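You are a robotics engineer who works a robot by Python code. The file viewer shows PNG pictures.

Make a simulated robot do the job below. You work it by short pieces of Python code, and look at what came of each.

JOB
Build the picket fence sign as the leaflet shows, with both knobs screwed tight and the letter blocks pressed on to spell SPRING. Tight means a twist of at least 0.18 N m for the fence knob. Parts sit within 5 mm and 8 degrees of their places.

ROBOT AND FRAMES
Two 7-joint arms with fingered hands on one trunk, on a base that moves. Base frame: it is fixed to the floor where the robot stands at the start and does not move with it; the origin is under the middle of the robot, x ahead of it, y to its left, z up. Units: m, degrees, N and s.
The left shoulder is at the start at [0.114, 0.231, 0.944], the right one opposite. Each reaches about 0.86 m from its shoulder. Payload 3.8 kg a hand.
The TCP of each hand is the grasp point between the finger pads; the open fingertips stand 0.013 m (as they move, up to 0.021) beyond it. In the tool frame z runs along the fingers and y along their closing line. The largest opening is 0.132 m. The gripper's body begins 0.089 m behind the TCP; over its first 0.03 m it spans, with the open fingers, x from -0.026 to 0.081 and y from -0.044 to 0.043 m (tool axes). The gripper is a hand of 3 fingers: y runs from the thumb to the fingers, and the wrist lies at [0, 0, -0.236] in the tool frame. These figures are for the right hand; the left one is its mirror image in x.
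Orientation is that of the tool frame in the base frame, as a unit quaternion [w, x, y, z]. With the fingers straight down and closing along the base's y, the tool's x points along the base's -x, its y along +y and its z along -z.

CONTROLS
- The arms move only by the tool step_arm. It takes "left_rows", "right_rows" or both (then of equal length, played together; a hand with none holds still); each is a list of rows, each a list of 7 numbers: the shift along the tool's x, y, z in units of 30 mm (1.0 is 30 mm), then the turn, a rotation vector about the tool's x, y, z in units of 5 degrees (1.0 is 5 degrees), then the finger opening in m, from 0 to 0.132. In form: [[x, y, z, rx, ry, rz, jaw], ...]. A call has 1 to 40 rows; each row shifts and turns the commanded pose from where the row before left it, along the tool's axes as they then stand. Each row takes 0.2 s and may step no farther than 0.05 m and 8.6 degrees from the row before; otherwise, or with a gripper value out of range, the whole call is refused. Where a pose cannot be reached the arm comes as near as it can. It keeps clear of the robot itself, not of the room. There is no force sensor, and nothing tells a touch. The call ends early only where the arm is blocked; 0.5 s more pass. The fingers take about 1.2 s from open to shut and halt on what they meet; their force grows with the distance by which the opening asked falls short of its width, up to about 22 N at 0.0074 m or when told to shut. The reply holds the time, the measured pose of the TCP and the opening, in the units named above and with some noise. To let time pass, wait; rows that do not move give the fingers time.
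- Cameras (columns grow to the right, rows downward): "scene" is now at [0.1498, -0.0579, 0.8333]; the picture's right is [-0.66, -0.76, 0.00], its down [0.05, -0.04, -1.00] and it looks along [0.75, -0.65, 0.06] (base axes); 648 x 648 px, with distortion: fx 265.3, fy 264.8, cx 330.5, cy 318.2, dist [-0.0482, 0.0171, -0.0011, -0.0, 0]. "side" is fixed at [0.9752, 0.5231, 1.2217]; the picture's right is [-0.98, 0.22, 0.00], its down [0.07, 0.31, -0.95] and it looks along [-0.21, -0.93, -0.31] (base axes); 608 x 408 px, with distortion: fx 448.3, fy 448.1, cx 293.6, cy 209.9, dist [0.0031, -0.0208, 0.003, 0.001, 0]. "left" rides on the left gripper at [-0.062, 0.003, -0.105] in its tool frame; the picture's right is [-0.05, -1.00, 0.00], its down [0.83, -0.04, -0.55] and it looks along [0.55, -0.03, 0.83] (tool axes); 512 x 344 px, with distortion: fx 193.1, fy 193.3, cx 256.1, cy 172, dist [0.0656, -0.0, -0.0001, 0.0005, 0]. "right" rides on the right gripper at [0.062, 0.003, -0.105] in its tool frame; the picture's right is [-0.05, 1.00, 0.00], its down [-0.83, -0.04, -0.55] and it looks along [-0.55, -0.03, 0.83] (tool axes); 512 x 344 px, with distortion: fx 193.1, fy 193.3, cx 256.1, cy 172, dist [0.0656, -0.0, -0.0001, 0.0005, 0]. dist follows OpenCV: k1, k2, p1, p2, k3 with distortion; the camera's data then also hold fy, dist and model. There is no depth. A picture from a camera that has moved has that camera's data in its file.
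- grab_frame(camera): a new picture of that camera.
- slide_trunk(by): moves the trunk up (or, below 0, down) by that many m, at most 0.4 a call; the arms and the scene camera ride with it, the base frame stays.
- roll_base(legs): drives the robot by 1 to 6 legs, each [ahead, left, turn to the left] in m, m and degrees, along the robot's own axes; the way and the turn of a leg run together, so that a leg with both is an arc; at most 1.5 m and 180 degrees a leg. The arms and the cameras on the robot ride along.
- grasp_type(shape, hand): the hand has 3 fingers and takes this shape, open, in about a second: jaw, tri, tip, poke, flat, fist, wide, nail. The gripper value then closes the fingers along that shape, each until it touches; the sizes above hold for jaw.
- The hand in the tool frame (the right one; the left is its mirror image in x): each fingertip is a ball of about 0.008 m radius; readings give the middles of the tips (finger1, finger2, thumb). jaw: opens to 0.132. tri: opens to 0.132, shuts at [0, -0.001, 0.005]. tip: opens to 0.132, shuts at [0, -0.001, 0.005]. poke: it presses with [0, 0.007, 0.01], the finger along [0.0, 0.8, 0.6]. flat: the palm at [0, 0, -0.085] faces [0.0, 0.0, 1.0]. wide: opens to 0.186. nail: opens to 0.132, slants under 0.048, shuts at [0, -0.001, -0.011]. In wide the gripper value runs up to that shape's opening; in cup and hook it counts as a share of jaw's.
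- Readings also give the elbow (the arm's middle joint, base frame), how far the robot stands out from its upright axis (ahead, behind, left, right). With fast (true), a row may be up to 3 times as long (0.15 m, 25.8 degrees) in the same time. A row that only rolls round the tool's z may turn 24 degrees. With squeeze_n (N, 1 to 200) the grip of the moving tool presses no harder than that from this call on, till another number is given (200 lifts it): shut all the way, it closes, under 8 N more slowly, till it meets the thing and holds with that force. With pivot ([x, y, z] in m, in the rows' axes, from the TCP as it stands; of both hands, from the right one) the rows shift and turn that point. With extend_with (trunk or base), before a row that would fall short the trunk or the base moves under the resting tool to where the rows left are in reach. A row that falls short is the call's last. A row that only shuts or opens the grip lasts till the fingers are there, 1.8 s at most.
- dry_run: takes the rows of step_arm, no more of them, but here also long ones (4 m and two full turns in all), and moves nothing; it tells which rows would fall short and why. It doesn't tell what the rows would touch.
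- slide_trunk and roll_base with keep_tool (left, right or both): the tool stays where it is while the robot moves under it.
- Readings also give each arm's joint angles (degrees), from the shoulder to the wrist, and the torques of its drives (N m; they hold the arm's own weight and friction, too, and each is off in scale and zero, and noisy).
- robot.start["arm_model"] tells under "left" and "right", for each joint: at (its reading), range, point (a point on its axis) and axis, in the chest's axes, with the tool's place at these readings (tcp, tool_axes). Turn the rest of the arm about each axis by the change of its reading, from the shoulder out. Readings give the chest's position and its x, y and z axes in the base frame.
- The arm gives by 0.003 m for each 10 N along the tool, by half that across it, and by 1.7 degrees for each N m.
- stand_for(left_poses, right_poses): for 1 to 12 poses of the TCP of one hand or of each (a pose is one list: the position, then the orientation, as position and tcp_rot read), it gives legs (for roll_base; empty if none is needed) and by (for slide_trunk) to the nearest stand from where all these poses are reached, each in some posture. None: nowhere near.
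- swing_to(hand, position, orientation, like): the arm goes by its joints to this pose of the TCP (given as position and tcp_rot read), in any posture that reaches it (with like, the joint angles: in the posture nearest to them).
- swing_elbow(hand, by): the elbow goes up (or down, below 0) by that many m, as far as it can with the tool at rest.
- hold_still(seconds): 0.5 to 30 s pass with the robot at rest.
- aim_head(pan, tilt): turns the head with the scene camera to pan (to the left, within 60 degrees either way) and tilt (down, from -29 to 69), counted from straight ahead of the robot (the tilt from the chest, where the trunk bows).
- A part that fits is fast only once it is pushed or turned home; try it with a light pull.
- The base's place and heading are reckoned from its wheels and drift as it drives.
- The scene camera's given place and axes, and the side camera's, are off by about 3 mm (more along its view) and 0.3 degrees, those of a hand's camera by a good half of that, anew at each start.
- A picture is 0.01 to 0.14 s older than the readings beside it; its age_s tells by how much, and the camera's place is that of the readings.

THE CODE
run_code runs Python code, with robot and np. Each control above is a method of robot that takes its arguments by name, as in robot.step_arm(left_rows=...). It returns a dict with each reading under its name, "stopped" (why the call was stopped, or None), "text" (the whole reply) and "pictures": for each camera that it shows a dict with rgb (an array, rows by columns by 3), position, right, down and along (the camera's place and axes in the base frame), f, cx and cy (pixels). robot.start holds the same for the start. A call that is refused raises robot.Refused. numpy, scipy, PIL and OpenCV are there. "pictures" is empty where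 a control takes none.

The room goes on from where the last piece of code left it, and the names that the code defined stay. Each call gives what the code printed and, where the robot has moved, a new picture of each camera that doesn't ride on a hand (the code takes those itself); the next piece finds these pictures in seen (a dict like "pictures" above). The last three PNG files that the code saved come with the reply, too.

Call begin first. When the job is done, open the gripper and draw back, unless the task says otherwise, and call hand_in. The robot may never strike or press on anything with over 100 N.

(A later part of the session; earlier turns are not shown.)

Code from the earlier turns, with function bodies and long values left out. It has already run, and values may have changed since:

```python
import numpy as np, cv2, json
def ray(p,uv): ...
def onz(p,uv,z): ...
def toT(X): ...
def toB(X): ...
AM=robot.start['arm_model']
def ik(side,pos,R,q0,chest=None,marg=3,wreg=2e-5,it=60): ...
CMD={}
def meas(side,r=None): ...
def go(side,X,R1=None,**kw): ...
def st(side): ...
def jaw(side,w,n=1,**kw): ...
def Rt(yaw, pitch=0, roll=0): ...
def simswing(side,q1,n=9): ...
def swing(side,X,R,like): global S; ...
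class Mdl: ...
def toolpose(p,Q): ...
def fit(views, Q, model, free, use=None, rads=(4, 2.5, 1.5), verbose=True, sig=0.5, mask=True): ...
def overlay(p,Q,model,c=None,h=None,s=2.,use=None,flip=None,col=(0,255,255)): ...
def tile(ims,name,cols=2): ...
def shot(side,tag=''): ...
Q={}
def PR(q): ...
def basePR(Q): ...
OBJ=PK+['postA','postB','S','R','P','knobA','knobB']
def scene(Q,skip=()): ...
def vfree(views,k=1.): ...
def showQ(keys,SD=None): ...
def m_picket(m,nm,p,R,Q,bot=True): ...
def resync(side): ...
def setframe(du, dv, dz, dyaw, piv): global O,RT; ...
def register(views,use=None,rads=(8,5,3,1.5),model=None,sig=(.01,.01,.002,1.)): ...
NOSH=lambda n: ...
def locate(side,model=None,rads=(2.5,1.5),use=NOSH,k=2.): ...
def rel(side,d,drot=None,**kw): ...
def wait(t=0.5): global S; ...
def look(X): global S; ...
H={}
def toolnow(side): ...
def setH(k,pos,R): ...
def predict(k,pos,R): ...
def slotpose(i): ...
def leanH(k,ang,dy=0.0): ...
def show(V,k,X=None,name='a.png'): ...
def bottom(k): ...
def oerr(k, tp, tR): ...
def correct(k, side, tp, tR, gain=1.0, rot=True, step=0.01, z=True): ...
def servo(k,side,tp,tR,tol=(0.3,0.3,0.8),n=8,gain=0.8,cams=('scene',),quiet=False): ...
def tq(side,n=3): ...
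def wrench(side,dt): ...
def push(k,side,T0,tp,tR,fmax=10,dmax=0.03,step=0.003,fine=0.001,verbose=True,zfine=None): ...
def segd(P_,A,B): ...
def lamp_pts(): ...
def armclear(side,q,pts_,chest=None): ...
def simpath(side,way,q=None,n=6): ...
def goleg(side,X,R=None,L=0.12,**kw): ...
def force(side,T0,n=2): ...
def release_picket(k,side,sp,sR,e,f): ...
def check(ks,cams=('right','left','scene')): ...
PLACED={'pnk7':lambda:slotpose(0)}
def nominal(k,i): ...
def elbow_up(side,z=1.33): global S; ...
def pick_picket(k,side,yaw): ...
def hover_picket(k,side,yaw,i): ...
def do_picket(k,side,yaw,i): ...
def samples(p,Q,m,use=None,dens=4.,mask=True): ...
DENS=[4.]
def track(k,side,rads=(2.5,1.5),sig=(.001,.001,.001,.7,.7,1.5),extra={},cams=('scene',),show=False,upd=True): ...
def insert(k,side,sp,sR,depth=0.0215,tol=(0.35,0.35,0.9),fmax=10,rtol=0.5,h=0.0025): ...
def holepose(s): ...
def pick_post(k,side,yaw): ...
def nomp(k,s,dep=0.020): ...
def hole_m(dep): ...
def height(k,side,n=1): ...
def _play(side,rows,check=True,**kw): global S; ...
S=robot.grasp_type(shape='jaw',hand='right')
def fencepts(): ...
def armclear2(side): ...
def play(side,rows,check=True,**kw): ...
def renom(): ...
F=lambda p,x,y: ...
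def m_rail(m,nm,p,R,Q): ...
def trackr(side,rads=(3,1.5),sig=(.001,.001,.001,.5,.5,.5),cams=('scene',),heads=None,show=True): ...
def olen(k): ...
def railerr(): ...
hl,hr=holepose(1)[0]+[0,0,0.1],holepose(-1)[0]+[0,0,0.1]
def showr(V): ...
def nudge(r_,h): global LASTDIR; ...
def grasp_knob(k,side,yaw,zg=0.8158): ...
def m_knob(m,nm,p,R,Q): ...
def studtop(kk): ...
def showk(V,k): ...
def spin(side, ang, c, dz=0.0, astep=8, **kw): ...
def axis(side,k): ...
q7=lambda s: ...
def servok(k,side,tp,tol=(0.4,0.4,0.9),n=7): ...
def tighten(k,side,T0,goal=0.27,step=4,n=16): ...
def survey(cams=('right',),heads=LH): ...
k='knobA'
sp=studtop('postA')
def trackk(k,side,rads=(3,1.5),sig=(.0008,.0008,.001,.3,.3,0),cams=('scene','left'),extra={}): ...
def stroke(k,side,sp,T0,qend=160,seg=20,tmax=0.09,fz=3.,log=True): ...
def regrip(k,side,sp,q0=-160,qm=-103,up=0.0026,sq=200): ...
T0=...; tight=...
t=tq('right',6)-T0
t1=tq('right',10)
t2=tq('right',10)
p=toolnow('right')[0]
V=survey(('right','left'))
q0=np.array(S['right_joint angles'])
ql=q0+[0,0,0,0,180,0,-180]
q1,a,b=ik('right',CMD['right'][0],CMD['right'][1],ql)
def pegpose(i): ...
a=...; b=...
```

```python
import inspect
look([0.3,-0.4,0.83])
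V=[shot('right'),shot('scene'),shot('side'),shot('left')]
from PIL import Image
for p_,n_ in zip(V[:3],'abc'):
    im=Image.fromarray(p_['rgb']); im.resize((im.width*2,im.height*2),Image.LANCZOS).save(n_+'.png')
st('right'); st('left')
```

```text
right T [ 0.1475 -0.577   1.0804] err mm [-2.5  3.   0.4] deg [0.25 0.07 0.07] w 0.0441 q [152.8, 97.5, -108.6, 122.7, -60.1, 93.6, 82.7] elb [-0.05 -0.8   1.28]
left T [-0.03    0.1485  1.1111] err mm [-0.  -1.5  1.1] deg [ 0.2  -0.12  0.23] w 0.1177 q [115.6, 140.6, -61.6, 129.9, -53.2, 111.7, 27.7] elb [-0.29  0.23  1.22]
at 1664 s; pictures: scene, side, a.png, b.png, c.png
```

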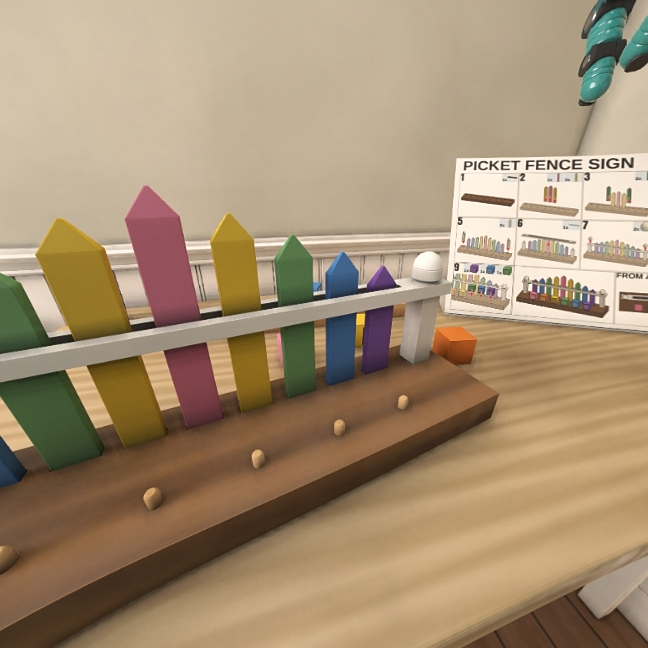

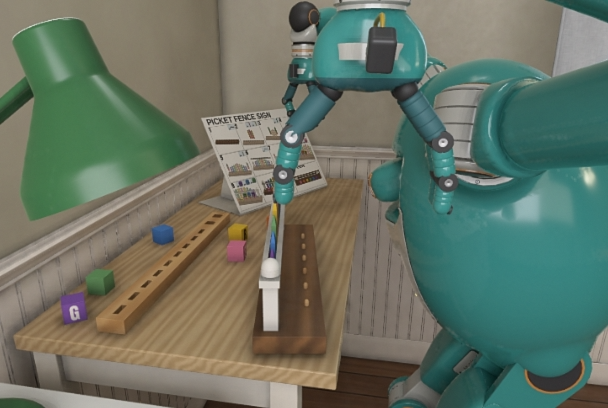

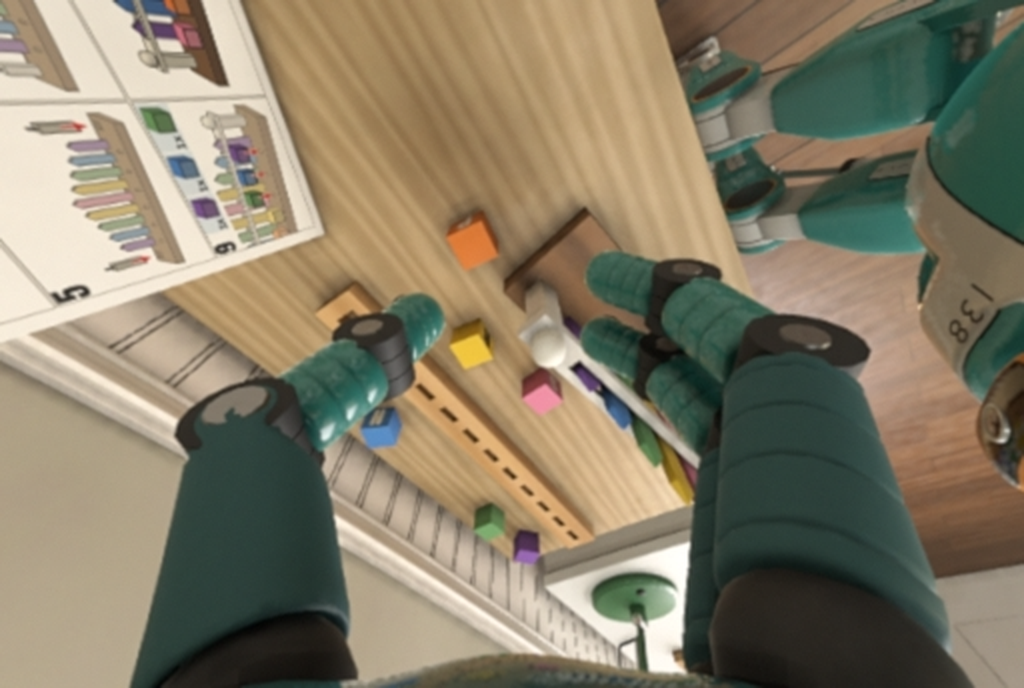

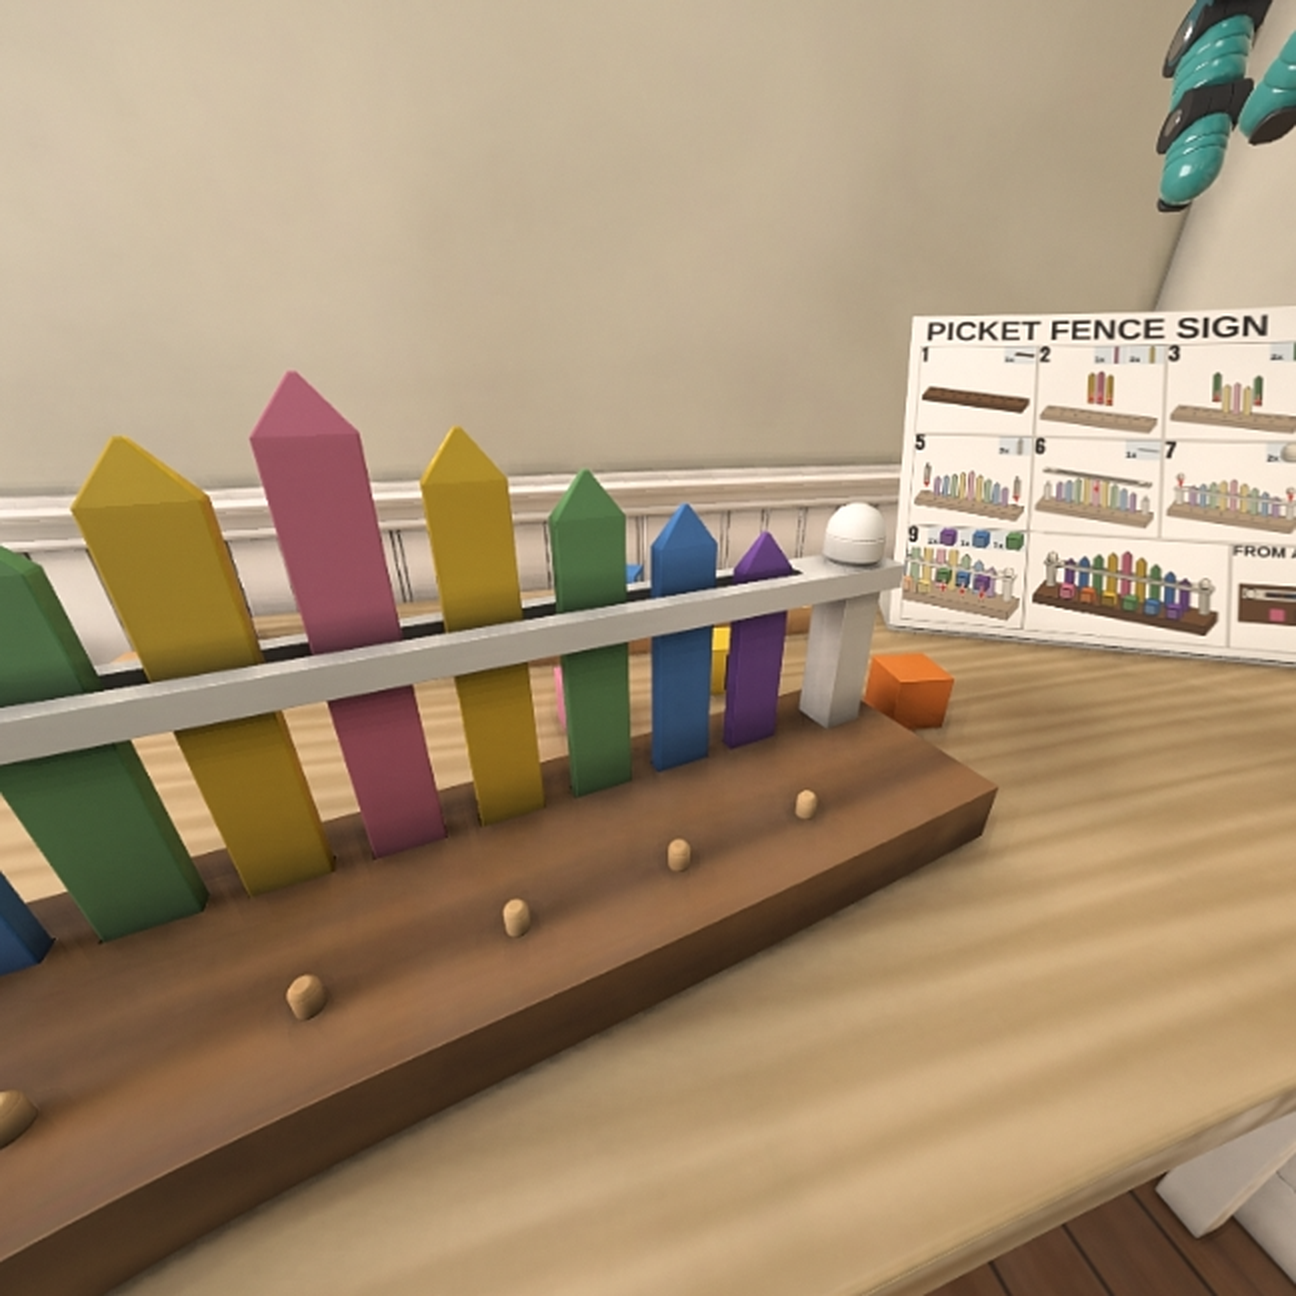

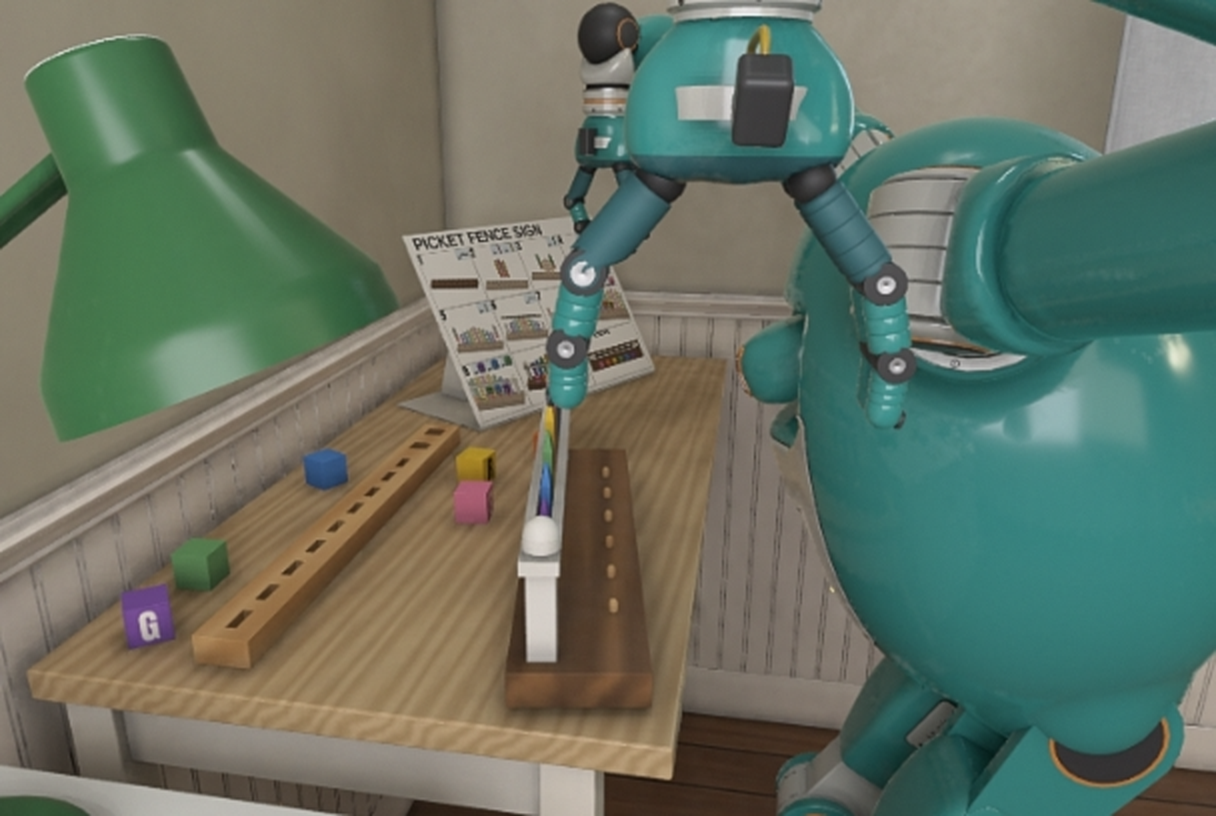

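```python
simswing('right',q1)
try:
    swing('right',[0.15,-0.58,1.08],Rt(60),q1)
except robot.Refused as e:
    print('refused',e)
st('right')
```

```text
0.00 tcp [ 0.15 -0.58  1.08] wrist [ 0.15 -0.58  1.32] elb [-0.05 -0.8   1.28]
0.12 tcp [ 0.14 -0.45  1.12] wrist [ 0.15 -0.58  1.32] elb [-0.05 -0.8   1.28]
0.25 tcp [ 0.15 -0.37  1.21] wrist [ 0.15 -0.58  1.32] elb [-0.05 -0.8   1.28]
0.38 tcp [ 0.21 -0.35  1.3 ] wrist [ 0.15 -0.58  1.32] elb [-0.05 -0.8   1.28]
0.50 tcp [ 0.29 -0.39  1.33] wrist [ 0.15 -0.58  1.32] elb [-0.05 -0.8   1.28]
0.62 tcp [ 0.35 -0.46  1.29] wrist [ 0.15 -0.58  1.32] elb [-0.05 -0.8   1.28]
0.75 tcp [ 0.35 -0.52  1.21] wrist [ 0.15 -0.58  1.32] elb [-0.05 -0.8   1.28]
0.88 tcp [ 0.27 -0.56  1.12] wrist [ 0.15 -0.58  1.32] elb [-0.05 -0.8   1.28]
1.00 tcp [ 0.15 -0.58  1.08] wrist [ 0.15 -0.58  1.32] elb [-0.05 -0.8   1.28]
right T [ 0.1502 -0.5788  1.0808] err mm [0.2 1.2 0.8] deg [ 0.08 -0.09 -0.18] w 0.0442 q [146.4, 97.7, -102.5, 122.4, 119.0, -94.3, -97.1] elb [-0.05 -0.8   1.28]
at 1671 s; pictures: scene, side
```

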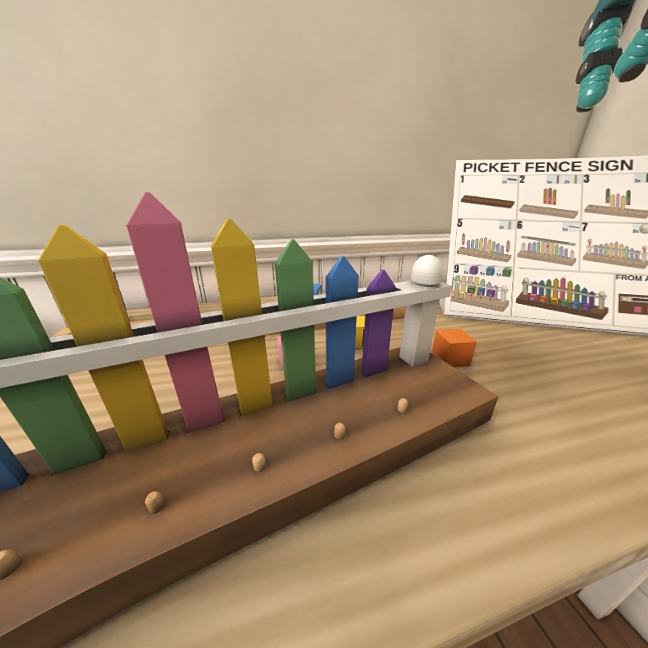

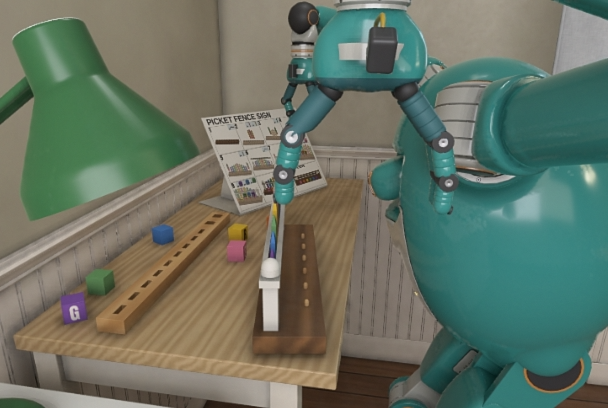

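```python
print(AM['right']['range'])
goleg('right',[0.27,-0.50,1.06],Rt(80),jaw=0.10); wait()
pa=shot('right'); st('right')
goleg('right',[0.33,-0.33,1.06],Rt(80)); wait()
pb=shot('right'); st('right')
for p_,n_ in zip([pa,pb],'ab'):
    im=Image.fromarray(p_['rgb']); im.resize((im.width*3,im.height*3),Image.LANCZOS).save(n_+'.png')
```

```text
[[-66.0, 170.0], [-23.0, 147.0], [-147.0, 147.0], [2.0, 144.0], [-164.0, 164.0], [-115.0, 115.0], [-172.0, 172.0]]
right T [ 0.2706 -0.4988  1.0601] err mm [0.6 1.2 0.1] deg [-0.02  0.16  0.11] w 0.0987 q [136.4, 72.4, -101.5, 98.8, 117.7, -86.6, -119.7] elb [ 0.06 -0.71  1.3 ]
right T [ 0.3286 -0.3317  1.0607] err mm [-1.4 -1.7  0.7] deg [-0.09  0.07  0.11] w 0.0987 q [134.5, 41.7, -97.5, 70.7, 120.8, -87.8, -116.1] elb [ 0.14 -0.56  1.29]
at 1677 s; pictures: scene, side, a.png, b.png
```

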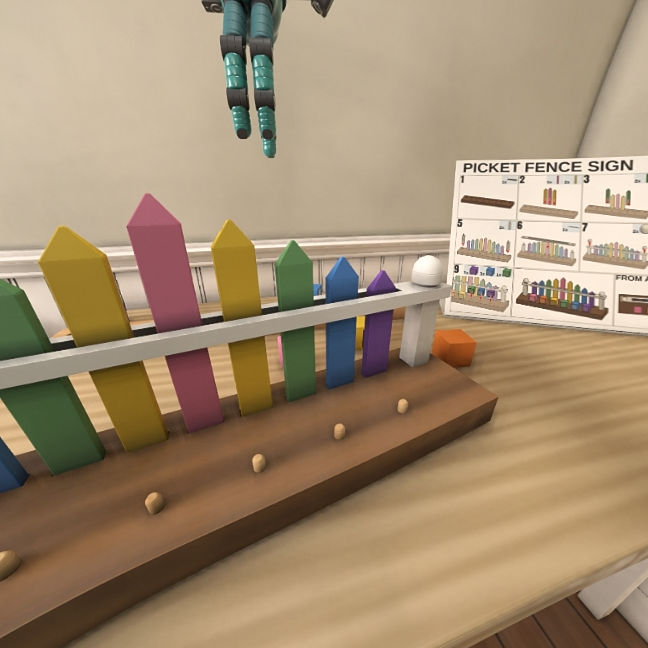

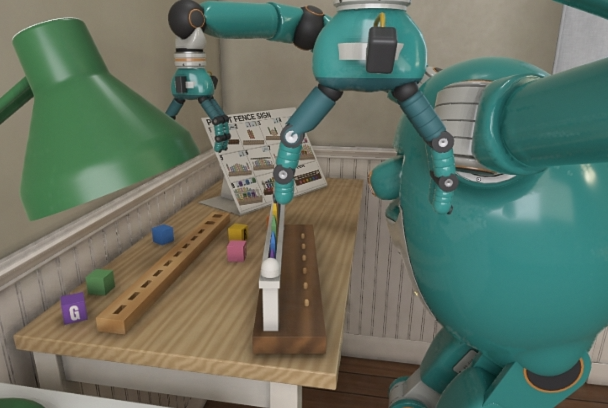

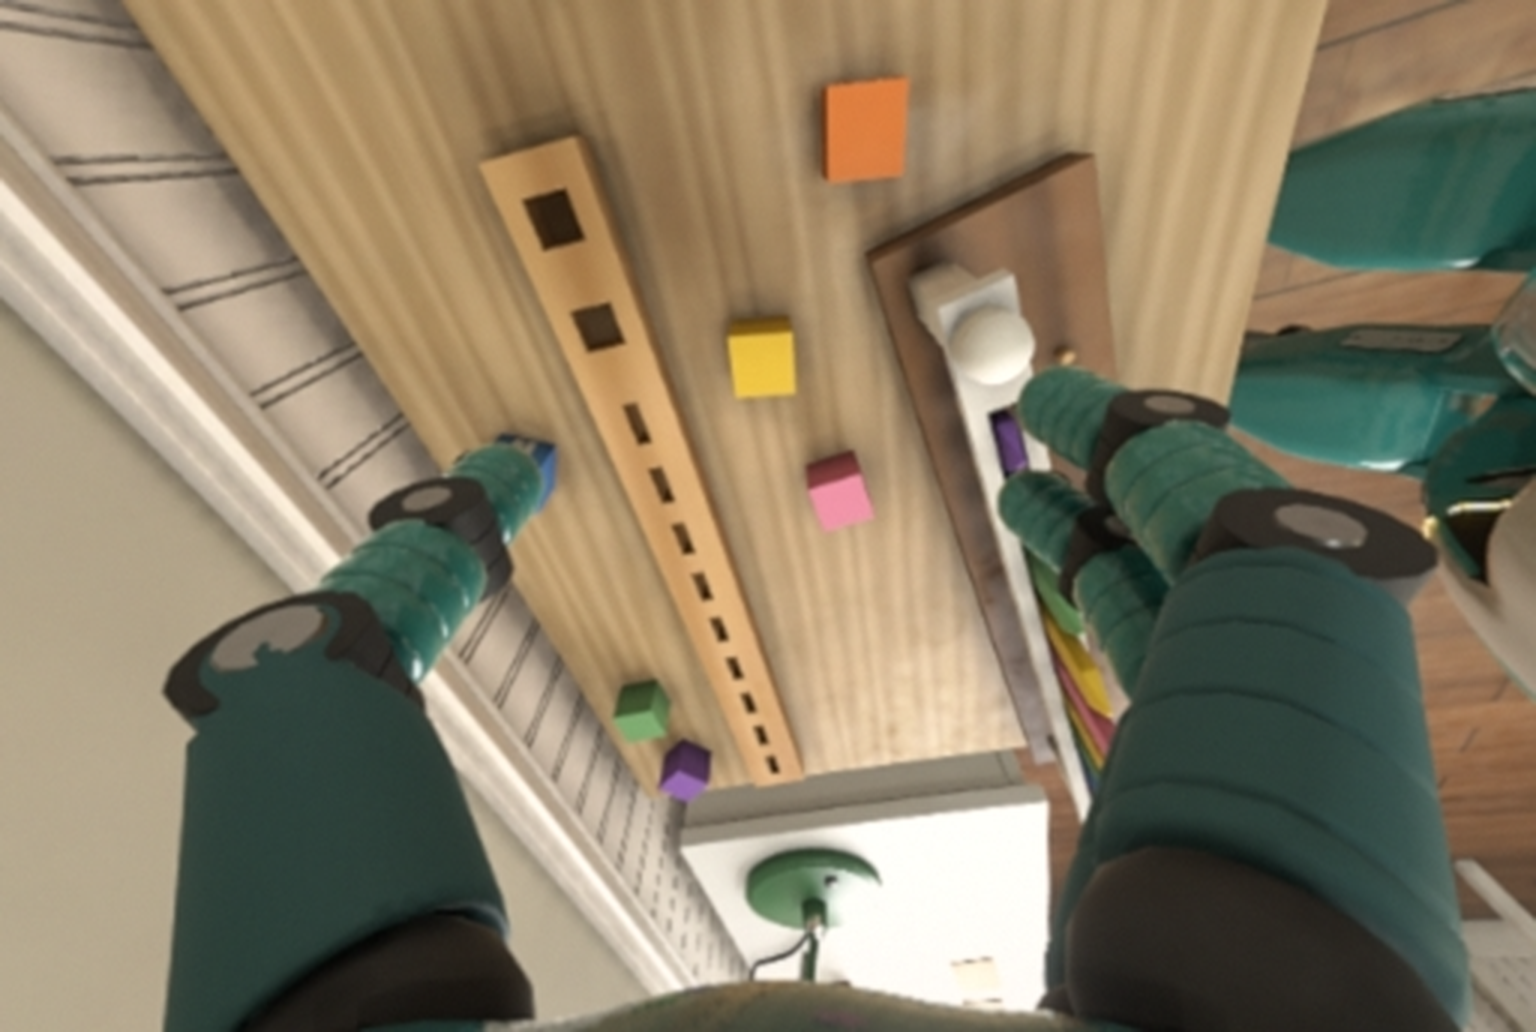

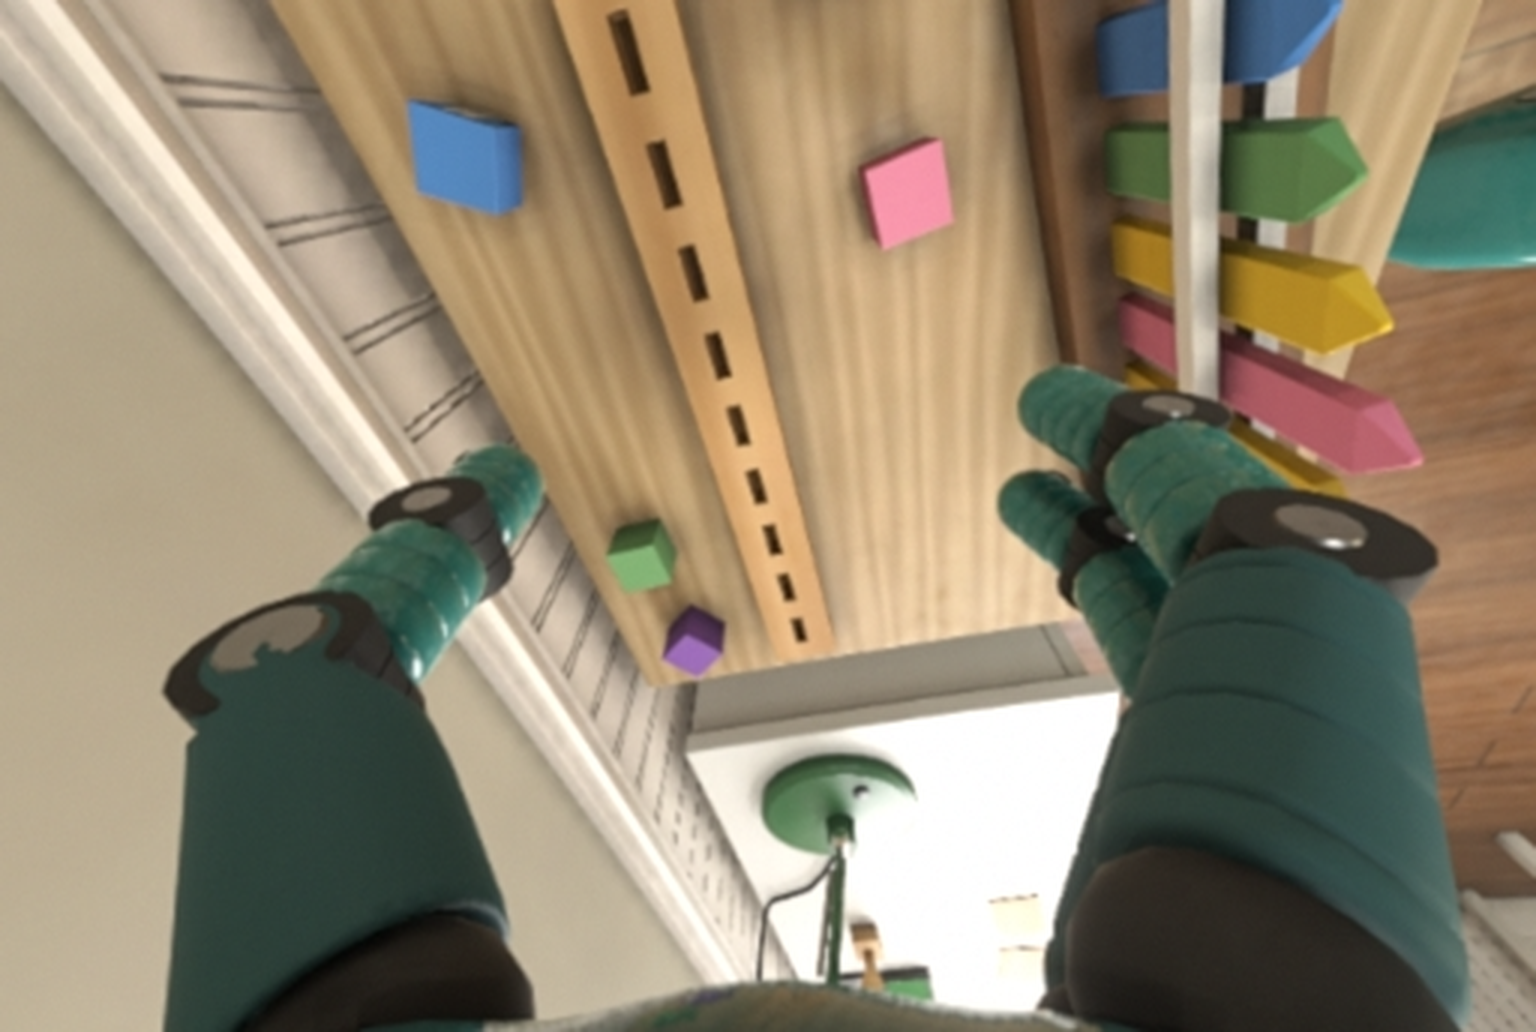

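```python
V=[pa,pb]
fit(V,Q,scene,vfree(V,2),use=NOSH,rads=(3,1.5),verbose=False)
for nm,pts in {'N':[(410,102),(490,122),(497,213),(418,192)],'I':[(608,560),(657,549),(670,583),(622,593)],'G':[(665,655),(693,633),(721,652),(696,677)]}.items():
    X=np.array([toT(onz(pb,(np.array(u)+0.5)/3-0.5,toB([0,0,0.8369])[2])) for u in pts])
    c=X.mean(0); e=np.diff(np.vstack([X,X[:1]]),axis=0); ang=np.degrees(np.angle(np.exp(4j*np.arctan2(e[:,1],e[:,0])).sum()))/4
    print(nm,c.round(4),np.linalg.norm(e,axis=1).round(4),ang)
    Q[nm]=np.r_[c[:2],0.8369,0,0,ang]
    if nm not in OBJ: OBJ.append(nm)
for nm in 'SRPNIG':
    SD=fit(V,Q,scene,{nm:[.004,.004,0,0,0,5]},use=lambda n:n==nm,rads=(3,2,1.5),verbose=False); print(nm,Q[nm].round(4),np.round(SD[nm],4))
overlay(pa,Q,scene,None,None,3).save('a.png'); overlay(pb,Q,scene,None,None,3).save('b.png')
```

```text
N [ 0.4628 -0.4061  0.8369] [0.0333 0.0365 0.0356 0.0352] -25.161255594417938
I [ 0.4659 -0.1515  0.8369] [0.037  0.0317 0.0375 0.0314] -0.05844889630695236
G [ 0.4524 -0.0609  0.8369] [0.0341 0.0297 0.0364 0.0348] 33.16747004066439
S [ 0.2559 -0.3449  0.8369  0.      0.      6.7066] [0.0002 0.0001 0.     0.     0.     0.645 ]
R [ 0.2852 -0.4487  0.8369  0.      0.     -8.5311] [0.0003 0.0003 0.     0.     0.     1.0737]
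P [ 0.2133 -0.5434  0.8369  0.      0.     -8.9506] [0.0002 0.0002 0.     0.     0.     0.7262]
N [  0.4637  -0.4064   0.8369   0.       0.     -26.2949] [0.0002 0.0001 0.     0.     0.     0.5765]
I [ 0.4673 -0.1549  0.8369  0.      0.      2.8116] [0.0003 0.0003 0.     0.     0.     1.1822]
G [ 0.4565 -0.0608  0.8369  0.      0.     39.6744] [0.0004 0.0005 0.     0.     0.     1.6815]
Traceback (most recent call last):
  File "code109", line 11, in <module>
    overlay(pa,Q,scene,None,None,3).save('a.png'); overlay(pb,Q,scene,None,None,3).save('b.png')
    ^^^^^^^^^^^^^^^^^^^^^^^^^^^^^^^^^^^^
AttributeError: 'numpy.ndarray' object has no attribute 'save'. Did you mean: 'ravel'?
at 1677 s; pictures: none, as the robot has not moved
```

```python
tile([overlay(pa,Q,scene,None,None,2.5),overlay(pb,Q,scene,None,None,2.5)],'a.png',1)
```

```text
at 1677 s; pictures: a.png
```

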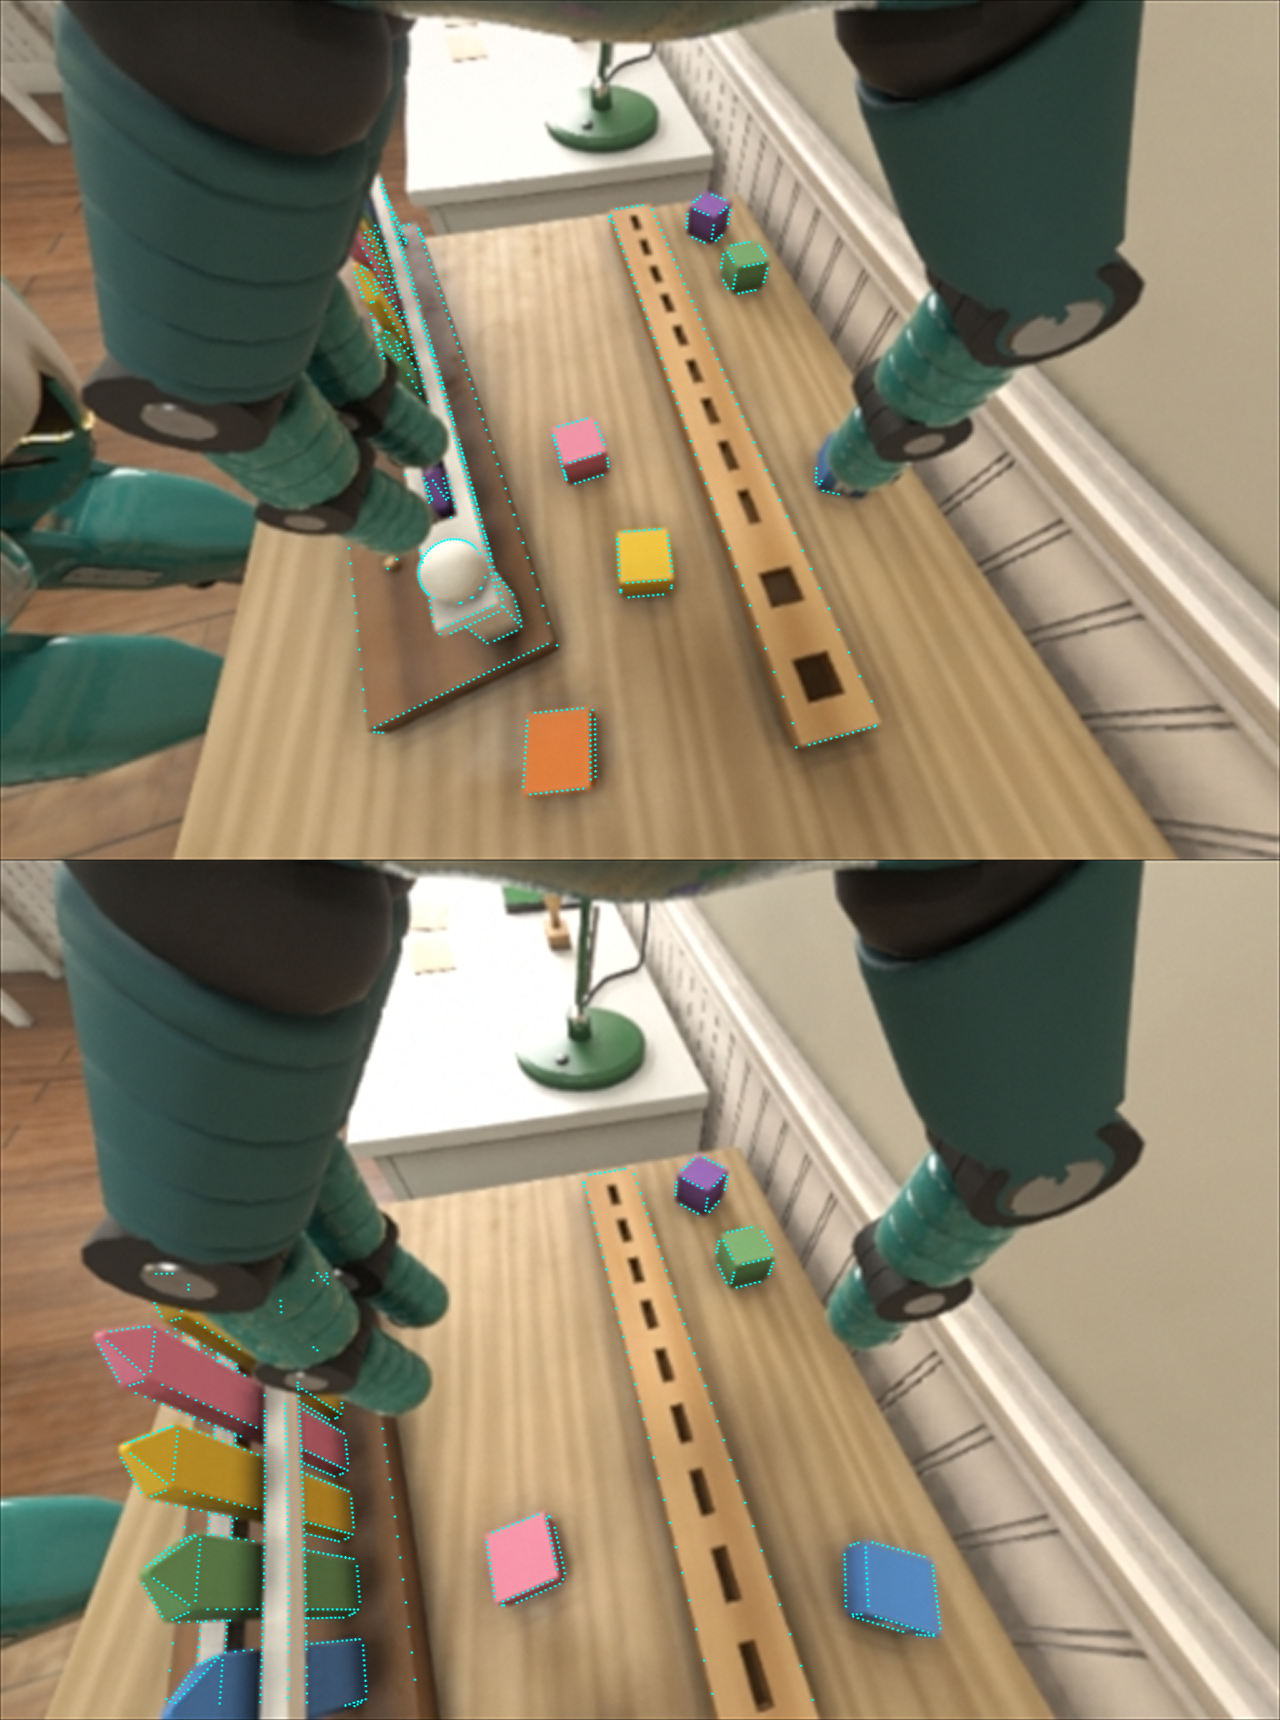

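```python
Q['P'][5]+=90; Q['N'][5]+=90; Q['G'][5]-=90; Q['I'][5]=-177.2
ZT=0.8369
def byaw(k): R=PR(Q[k])[1]; return np.degrees(np.arctan2(R[1,0],R[0,0]))
def refit(k,side,sig=(.003,.003,0,0,0,4),rads=(6,3,1.5),cams=()):
    V=[shot(side)]+[shot(c) for c in cams]
    fit(V,Q,scene,vfree(V,2),use=lambda n:n!=k and NOSH(n),rads=(3,1.5),verbose=False)
    q0=Q[k].copy(); DENS[0]=2.
    try: fit(V,Q,scene,{k:list(sig)},use=lambda n:n==k,rads=rads,verbose=False)
    finally: DENS[0]=4.
    pos,R=toolpose(V[0],Q); d=Q[k][:3]-pos
    print(' refit',k,'moved',((Q[k]-q0)[:3]*1000).round(1),(Q[k]-q0)[3:].round(1),'| rel tool mm',(R.T@d*1000).round(1),'yaw',round(byaw(k),1))
    return pos,R,V
def zoom(V,k,hw=70,s=4,model=True):
    return [overlay(p,Q,scene if model else None,Q[k][:3]-[0,0,0.018],(hw,hw) if p['cam']!='side' else (hw//2,hw//2),s if p['cam']!='side' else 2*s) for p in V]
c=Q['S'][:3].copy()
goleg('right',[c[0]+0.01,c[1],1.05],Rt(byaw('S')+90),jaw=0.056)
goleg('right',[c[0]+0.005,c[1],0.95]); goleg('right',[c[0],c[1],0.875],step=0.02); wait()
pos,R,V=refit('S','right'); st('right')
V+= [shot('side')]
tile([overlay(V[0],Q,scene,None,None,2.5),overlay(V[1],Q,None,Q['S'][:3]+[0,0,0.06],(128,86),5)],'a.png',1)
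```

```text
refit S moved [-0.5  0.2  0. ] [0.  0.  0.8] | rel tool mm [-0.2  0.9 37.4] yaw 7.5
right T [ 0.2573 -0.3452  0.8738] err mm [ 1.5 -0.2 -1.2] deg [-0.04  0.16  0.17] w 0.0564 q [123.3, 45.8, -106.0, 99.3, 106.3, -63.8, -113.9] elb [ 0.15 -0.59  1.24]
at 1681 s; pictures: scene, side, a.png
```

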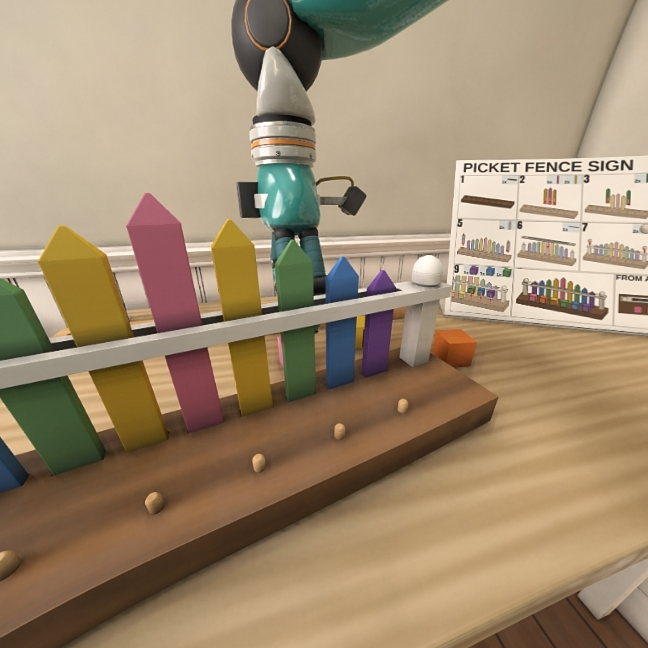

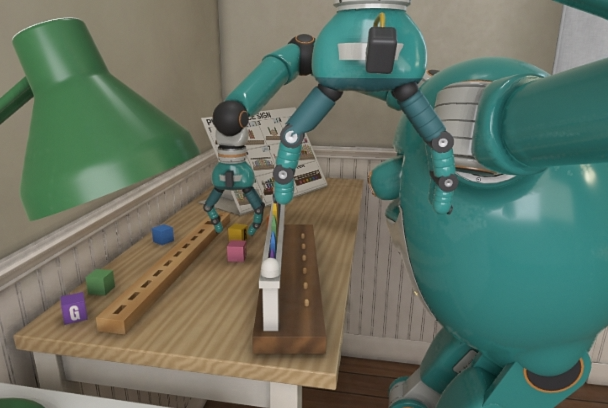

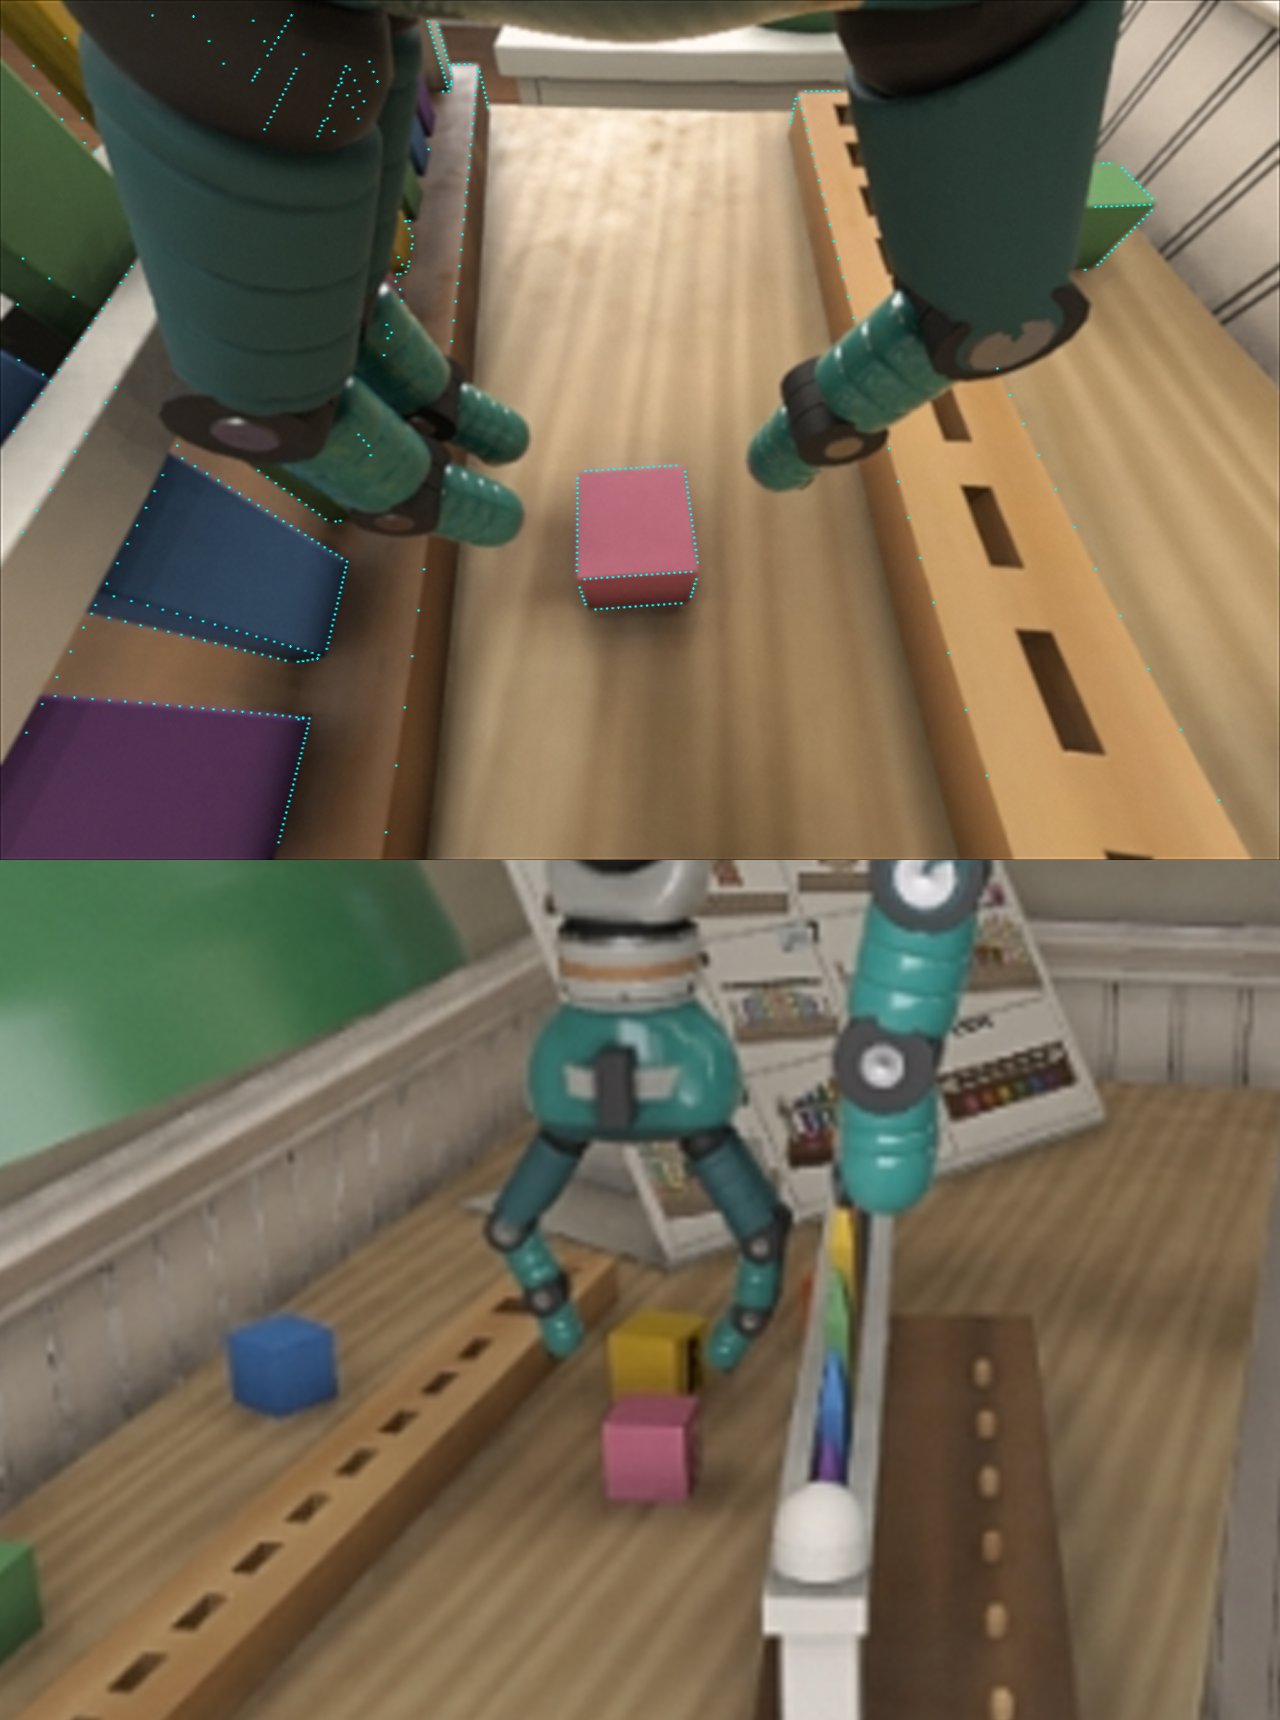

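```python
look([0.257,-0.345,0.95]); ps=shot('scene'); fit([ps],Q,scene,vfree([ps],2),use=NOSH,rads=(3,1.5),verbose=False)
im=Image.fromarray(ps['rgb']); print(im.size)
box=(230,170,440,420); im.crop(box).resize(((box[2]-box[0])*5,(box[3]-box[1])*5),Image.LANCZOS).save('a.png')
```

```text
(648, 648)
at 1682 s; pictures: scene, side, a.png
```

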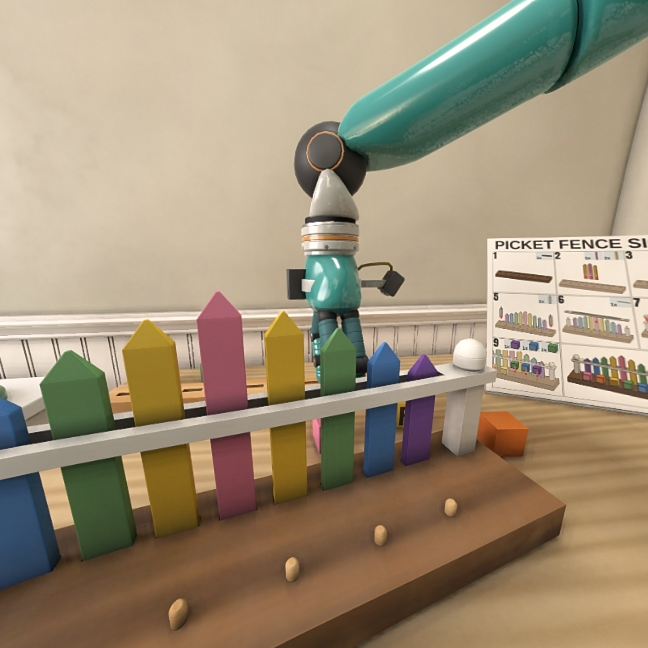

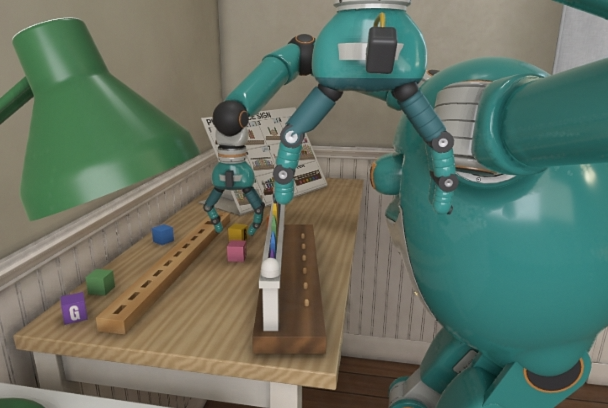

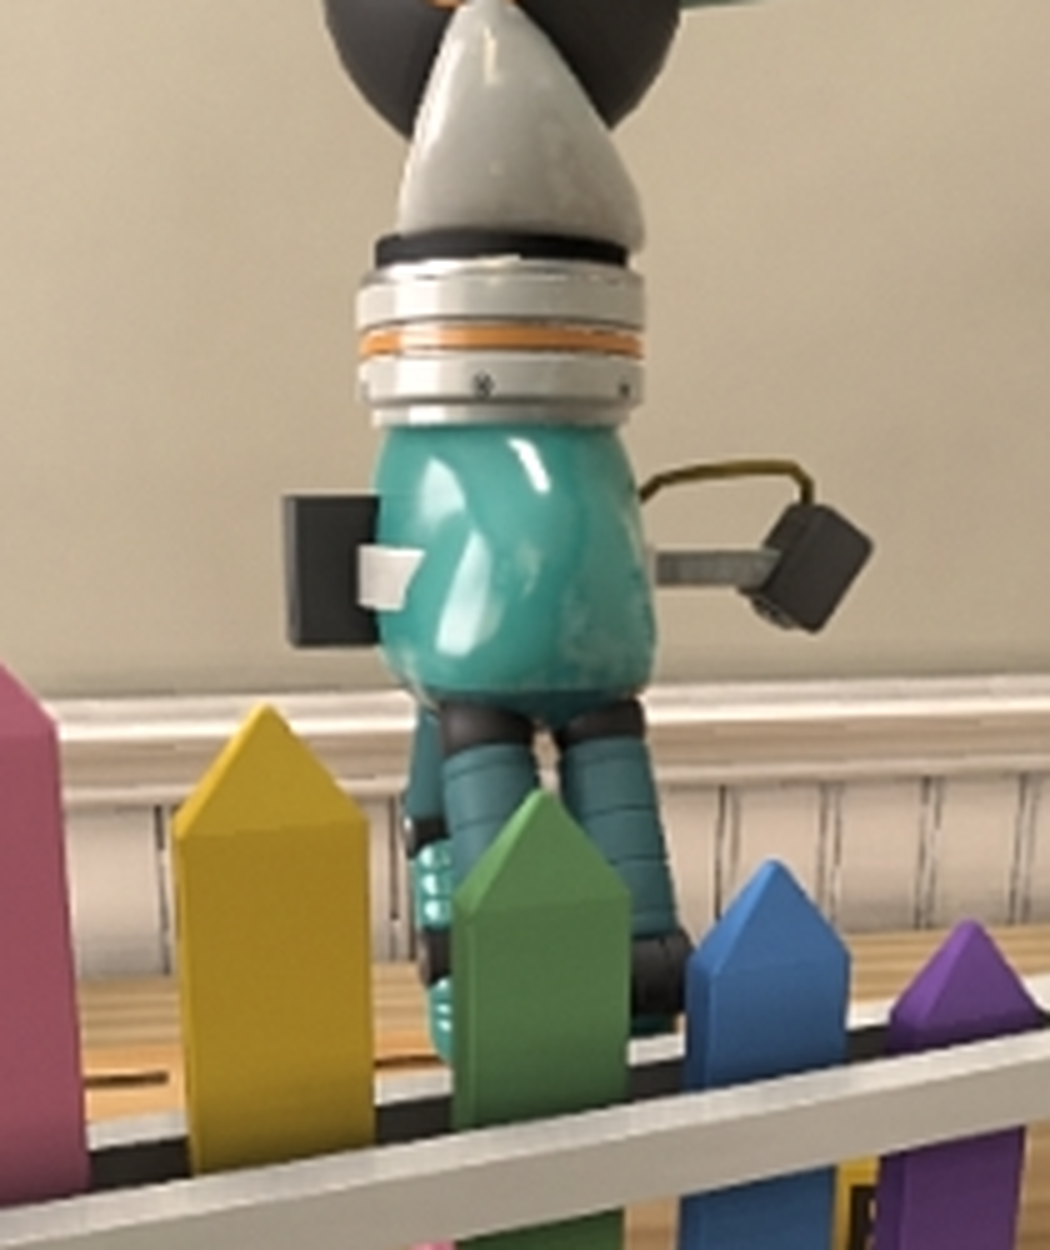

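```python
pm,Rm=meas('right')
for u,y0 in [((283,496),-0.006),((288,645),-0.006),((298,496),0.006),((302,646),0.006),((872,546),0.0),((815,630),0.0),((357,290),0),((645,290),0)]:
    o,d=ray(ps,(np.array(u)+0.5)/5-0.5+box[:2]); o=Rm.T@(o-pm); d=Rm.T@d; print(u,(o+d*(y0-o[1])/d[1]).round(4))
def grip(k,side,dz,fine=True,sq=200):
    # from just above: centre, go down till the TCP is dz under the top, shut
    pos,R,V=refit(k,side); d=Q[k][:3]-pos
    assert np.hypot(*d[:2])<0.012
    rel(side,[d[0],d[1],d[2]+0.016],step=0.012); wait()
    pos,R,V=refit(k,side,rads=(3,1.5)); d=Q[k][:3]-pos
    T0=tq(side,2)
    rel(side,[d[0],d[1],d[2]-dz],step=0.006); f=force(side,T0); print(' F before grip',f[0].round(1))
    assert abs(f[0][2])<4
    if fine: pos,R,V=refit(k,side,rads=(3,1.5))
    jaw(side,0.0,squeeze_n=sq); jaw(side,0.0,n=2)
    print(' width',S[side+'_gripper_width'])
    pos,R,V=refit(k,side,sig=(.002,.002,.0005,1,1,3),rads=(3,1.5)); setH(k,pos,R)
    return V
V=grip('S','right',0.008)
rel('right',[0,0,0.02],step=0.008); wait()
V,SD=track('S','right',cams=()); print(H['S'][0].round(4),Q['S'].round(4))
tile([overlay(V[0],Q,scene,None,None,2.5),overlay(shot('side'),Q,None,Q['S'][:3]+[0,0,0.03],(80,54),8)],'a.png',1)
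```

```text
(283, 496) [-0.0454 -0.006  -0.1385]
(288, 645) [-0.0454 -0.006  -0.107 ]
(298, 496) [-0.0437  0.006  -0.1388]
(302, 646) [-0.0439  0.006  -0.1083]
(872, 546) [ 0.0907  0.     -0.1262]
(815, 630) [ 0.0767  0.     -0.1068]
(357, 290) [-0.0298  0.     -0.1798]
(645, 290) [ 0.0325  0.     -0.1818]
 refit S moved [-0. -0.  0.] [ 0.  0. -0.] | rel tool mm [-0.2  1.  37.5] yaw 7.4
 refit S moved [0.1 0.1 0. ] [ 0.   0.  -0.1] | rel tool mm [-0.8 -0.3 16.4] yaw 7.4
 F before grip [-1.6 -0.7  0.7]
 refit S moved [0.1 0.4 0. ] [ 0.   0.  -0.2] | rel tool mm [-0.  -0.3 -8.1] yaw 7.2
 width 0.0327
 refit S moved [-0.9 -0.  -0.1] [-0.3 -0.3 -0.4] | rel tool mm [-0.3  0.4 -8.1] yaw 6.8
[-0.0005  0.0002 -0.0079] [ 0.2551 -0.343   0.8565 -0.4617 -0.1925  6.6126]
at 1689 s; pictures: scene, side, a.png
```

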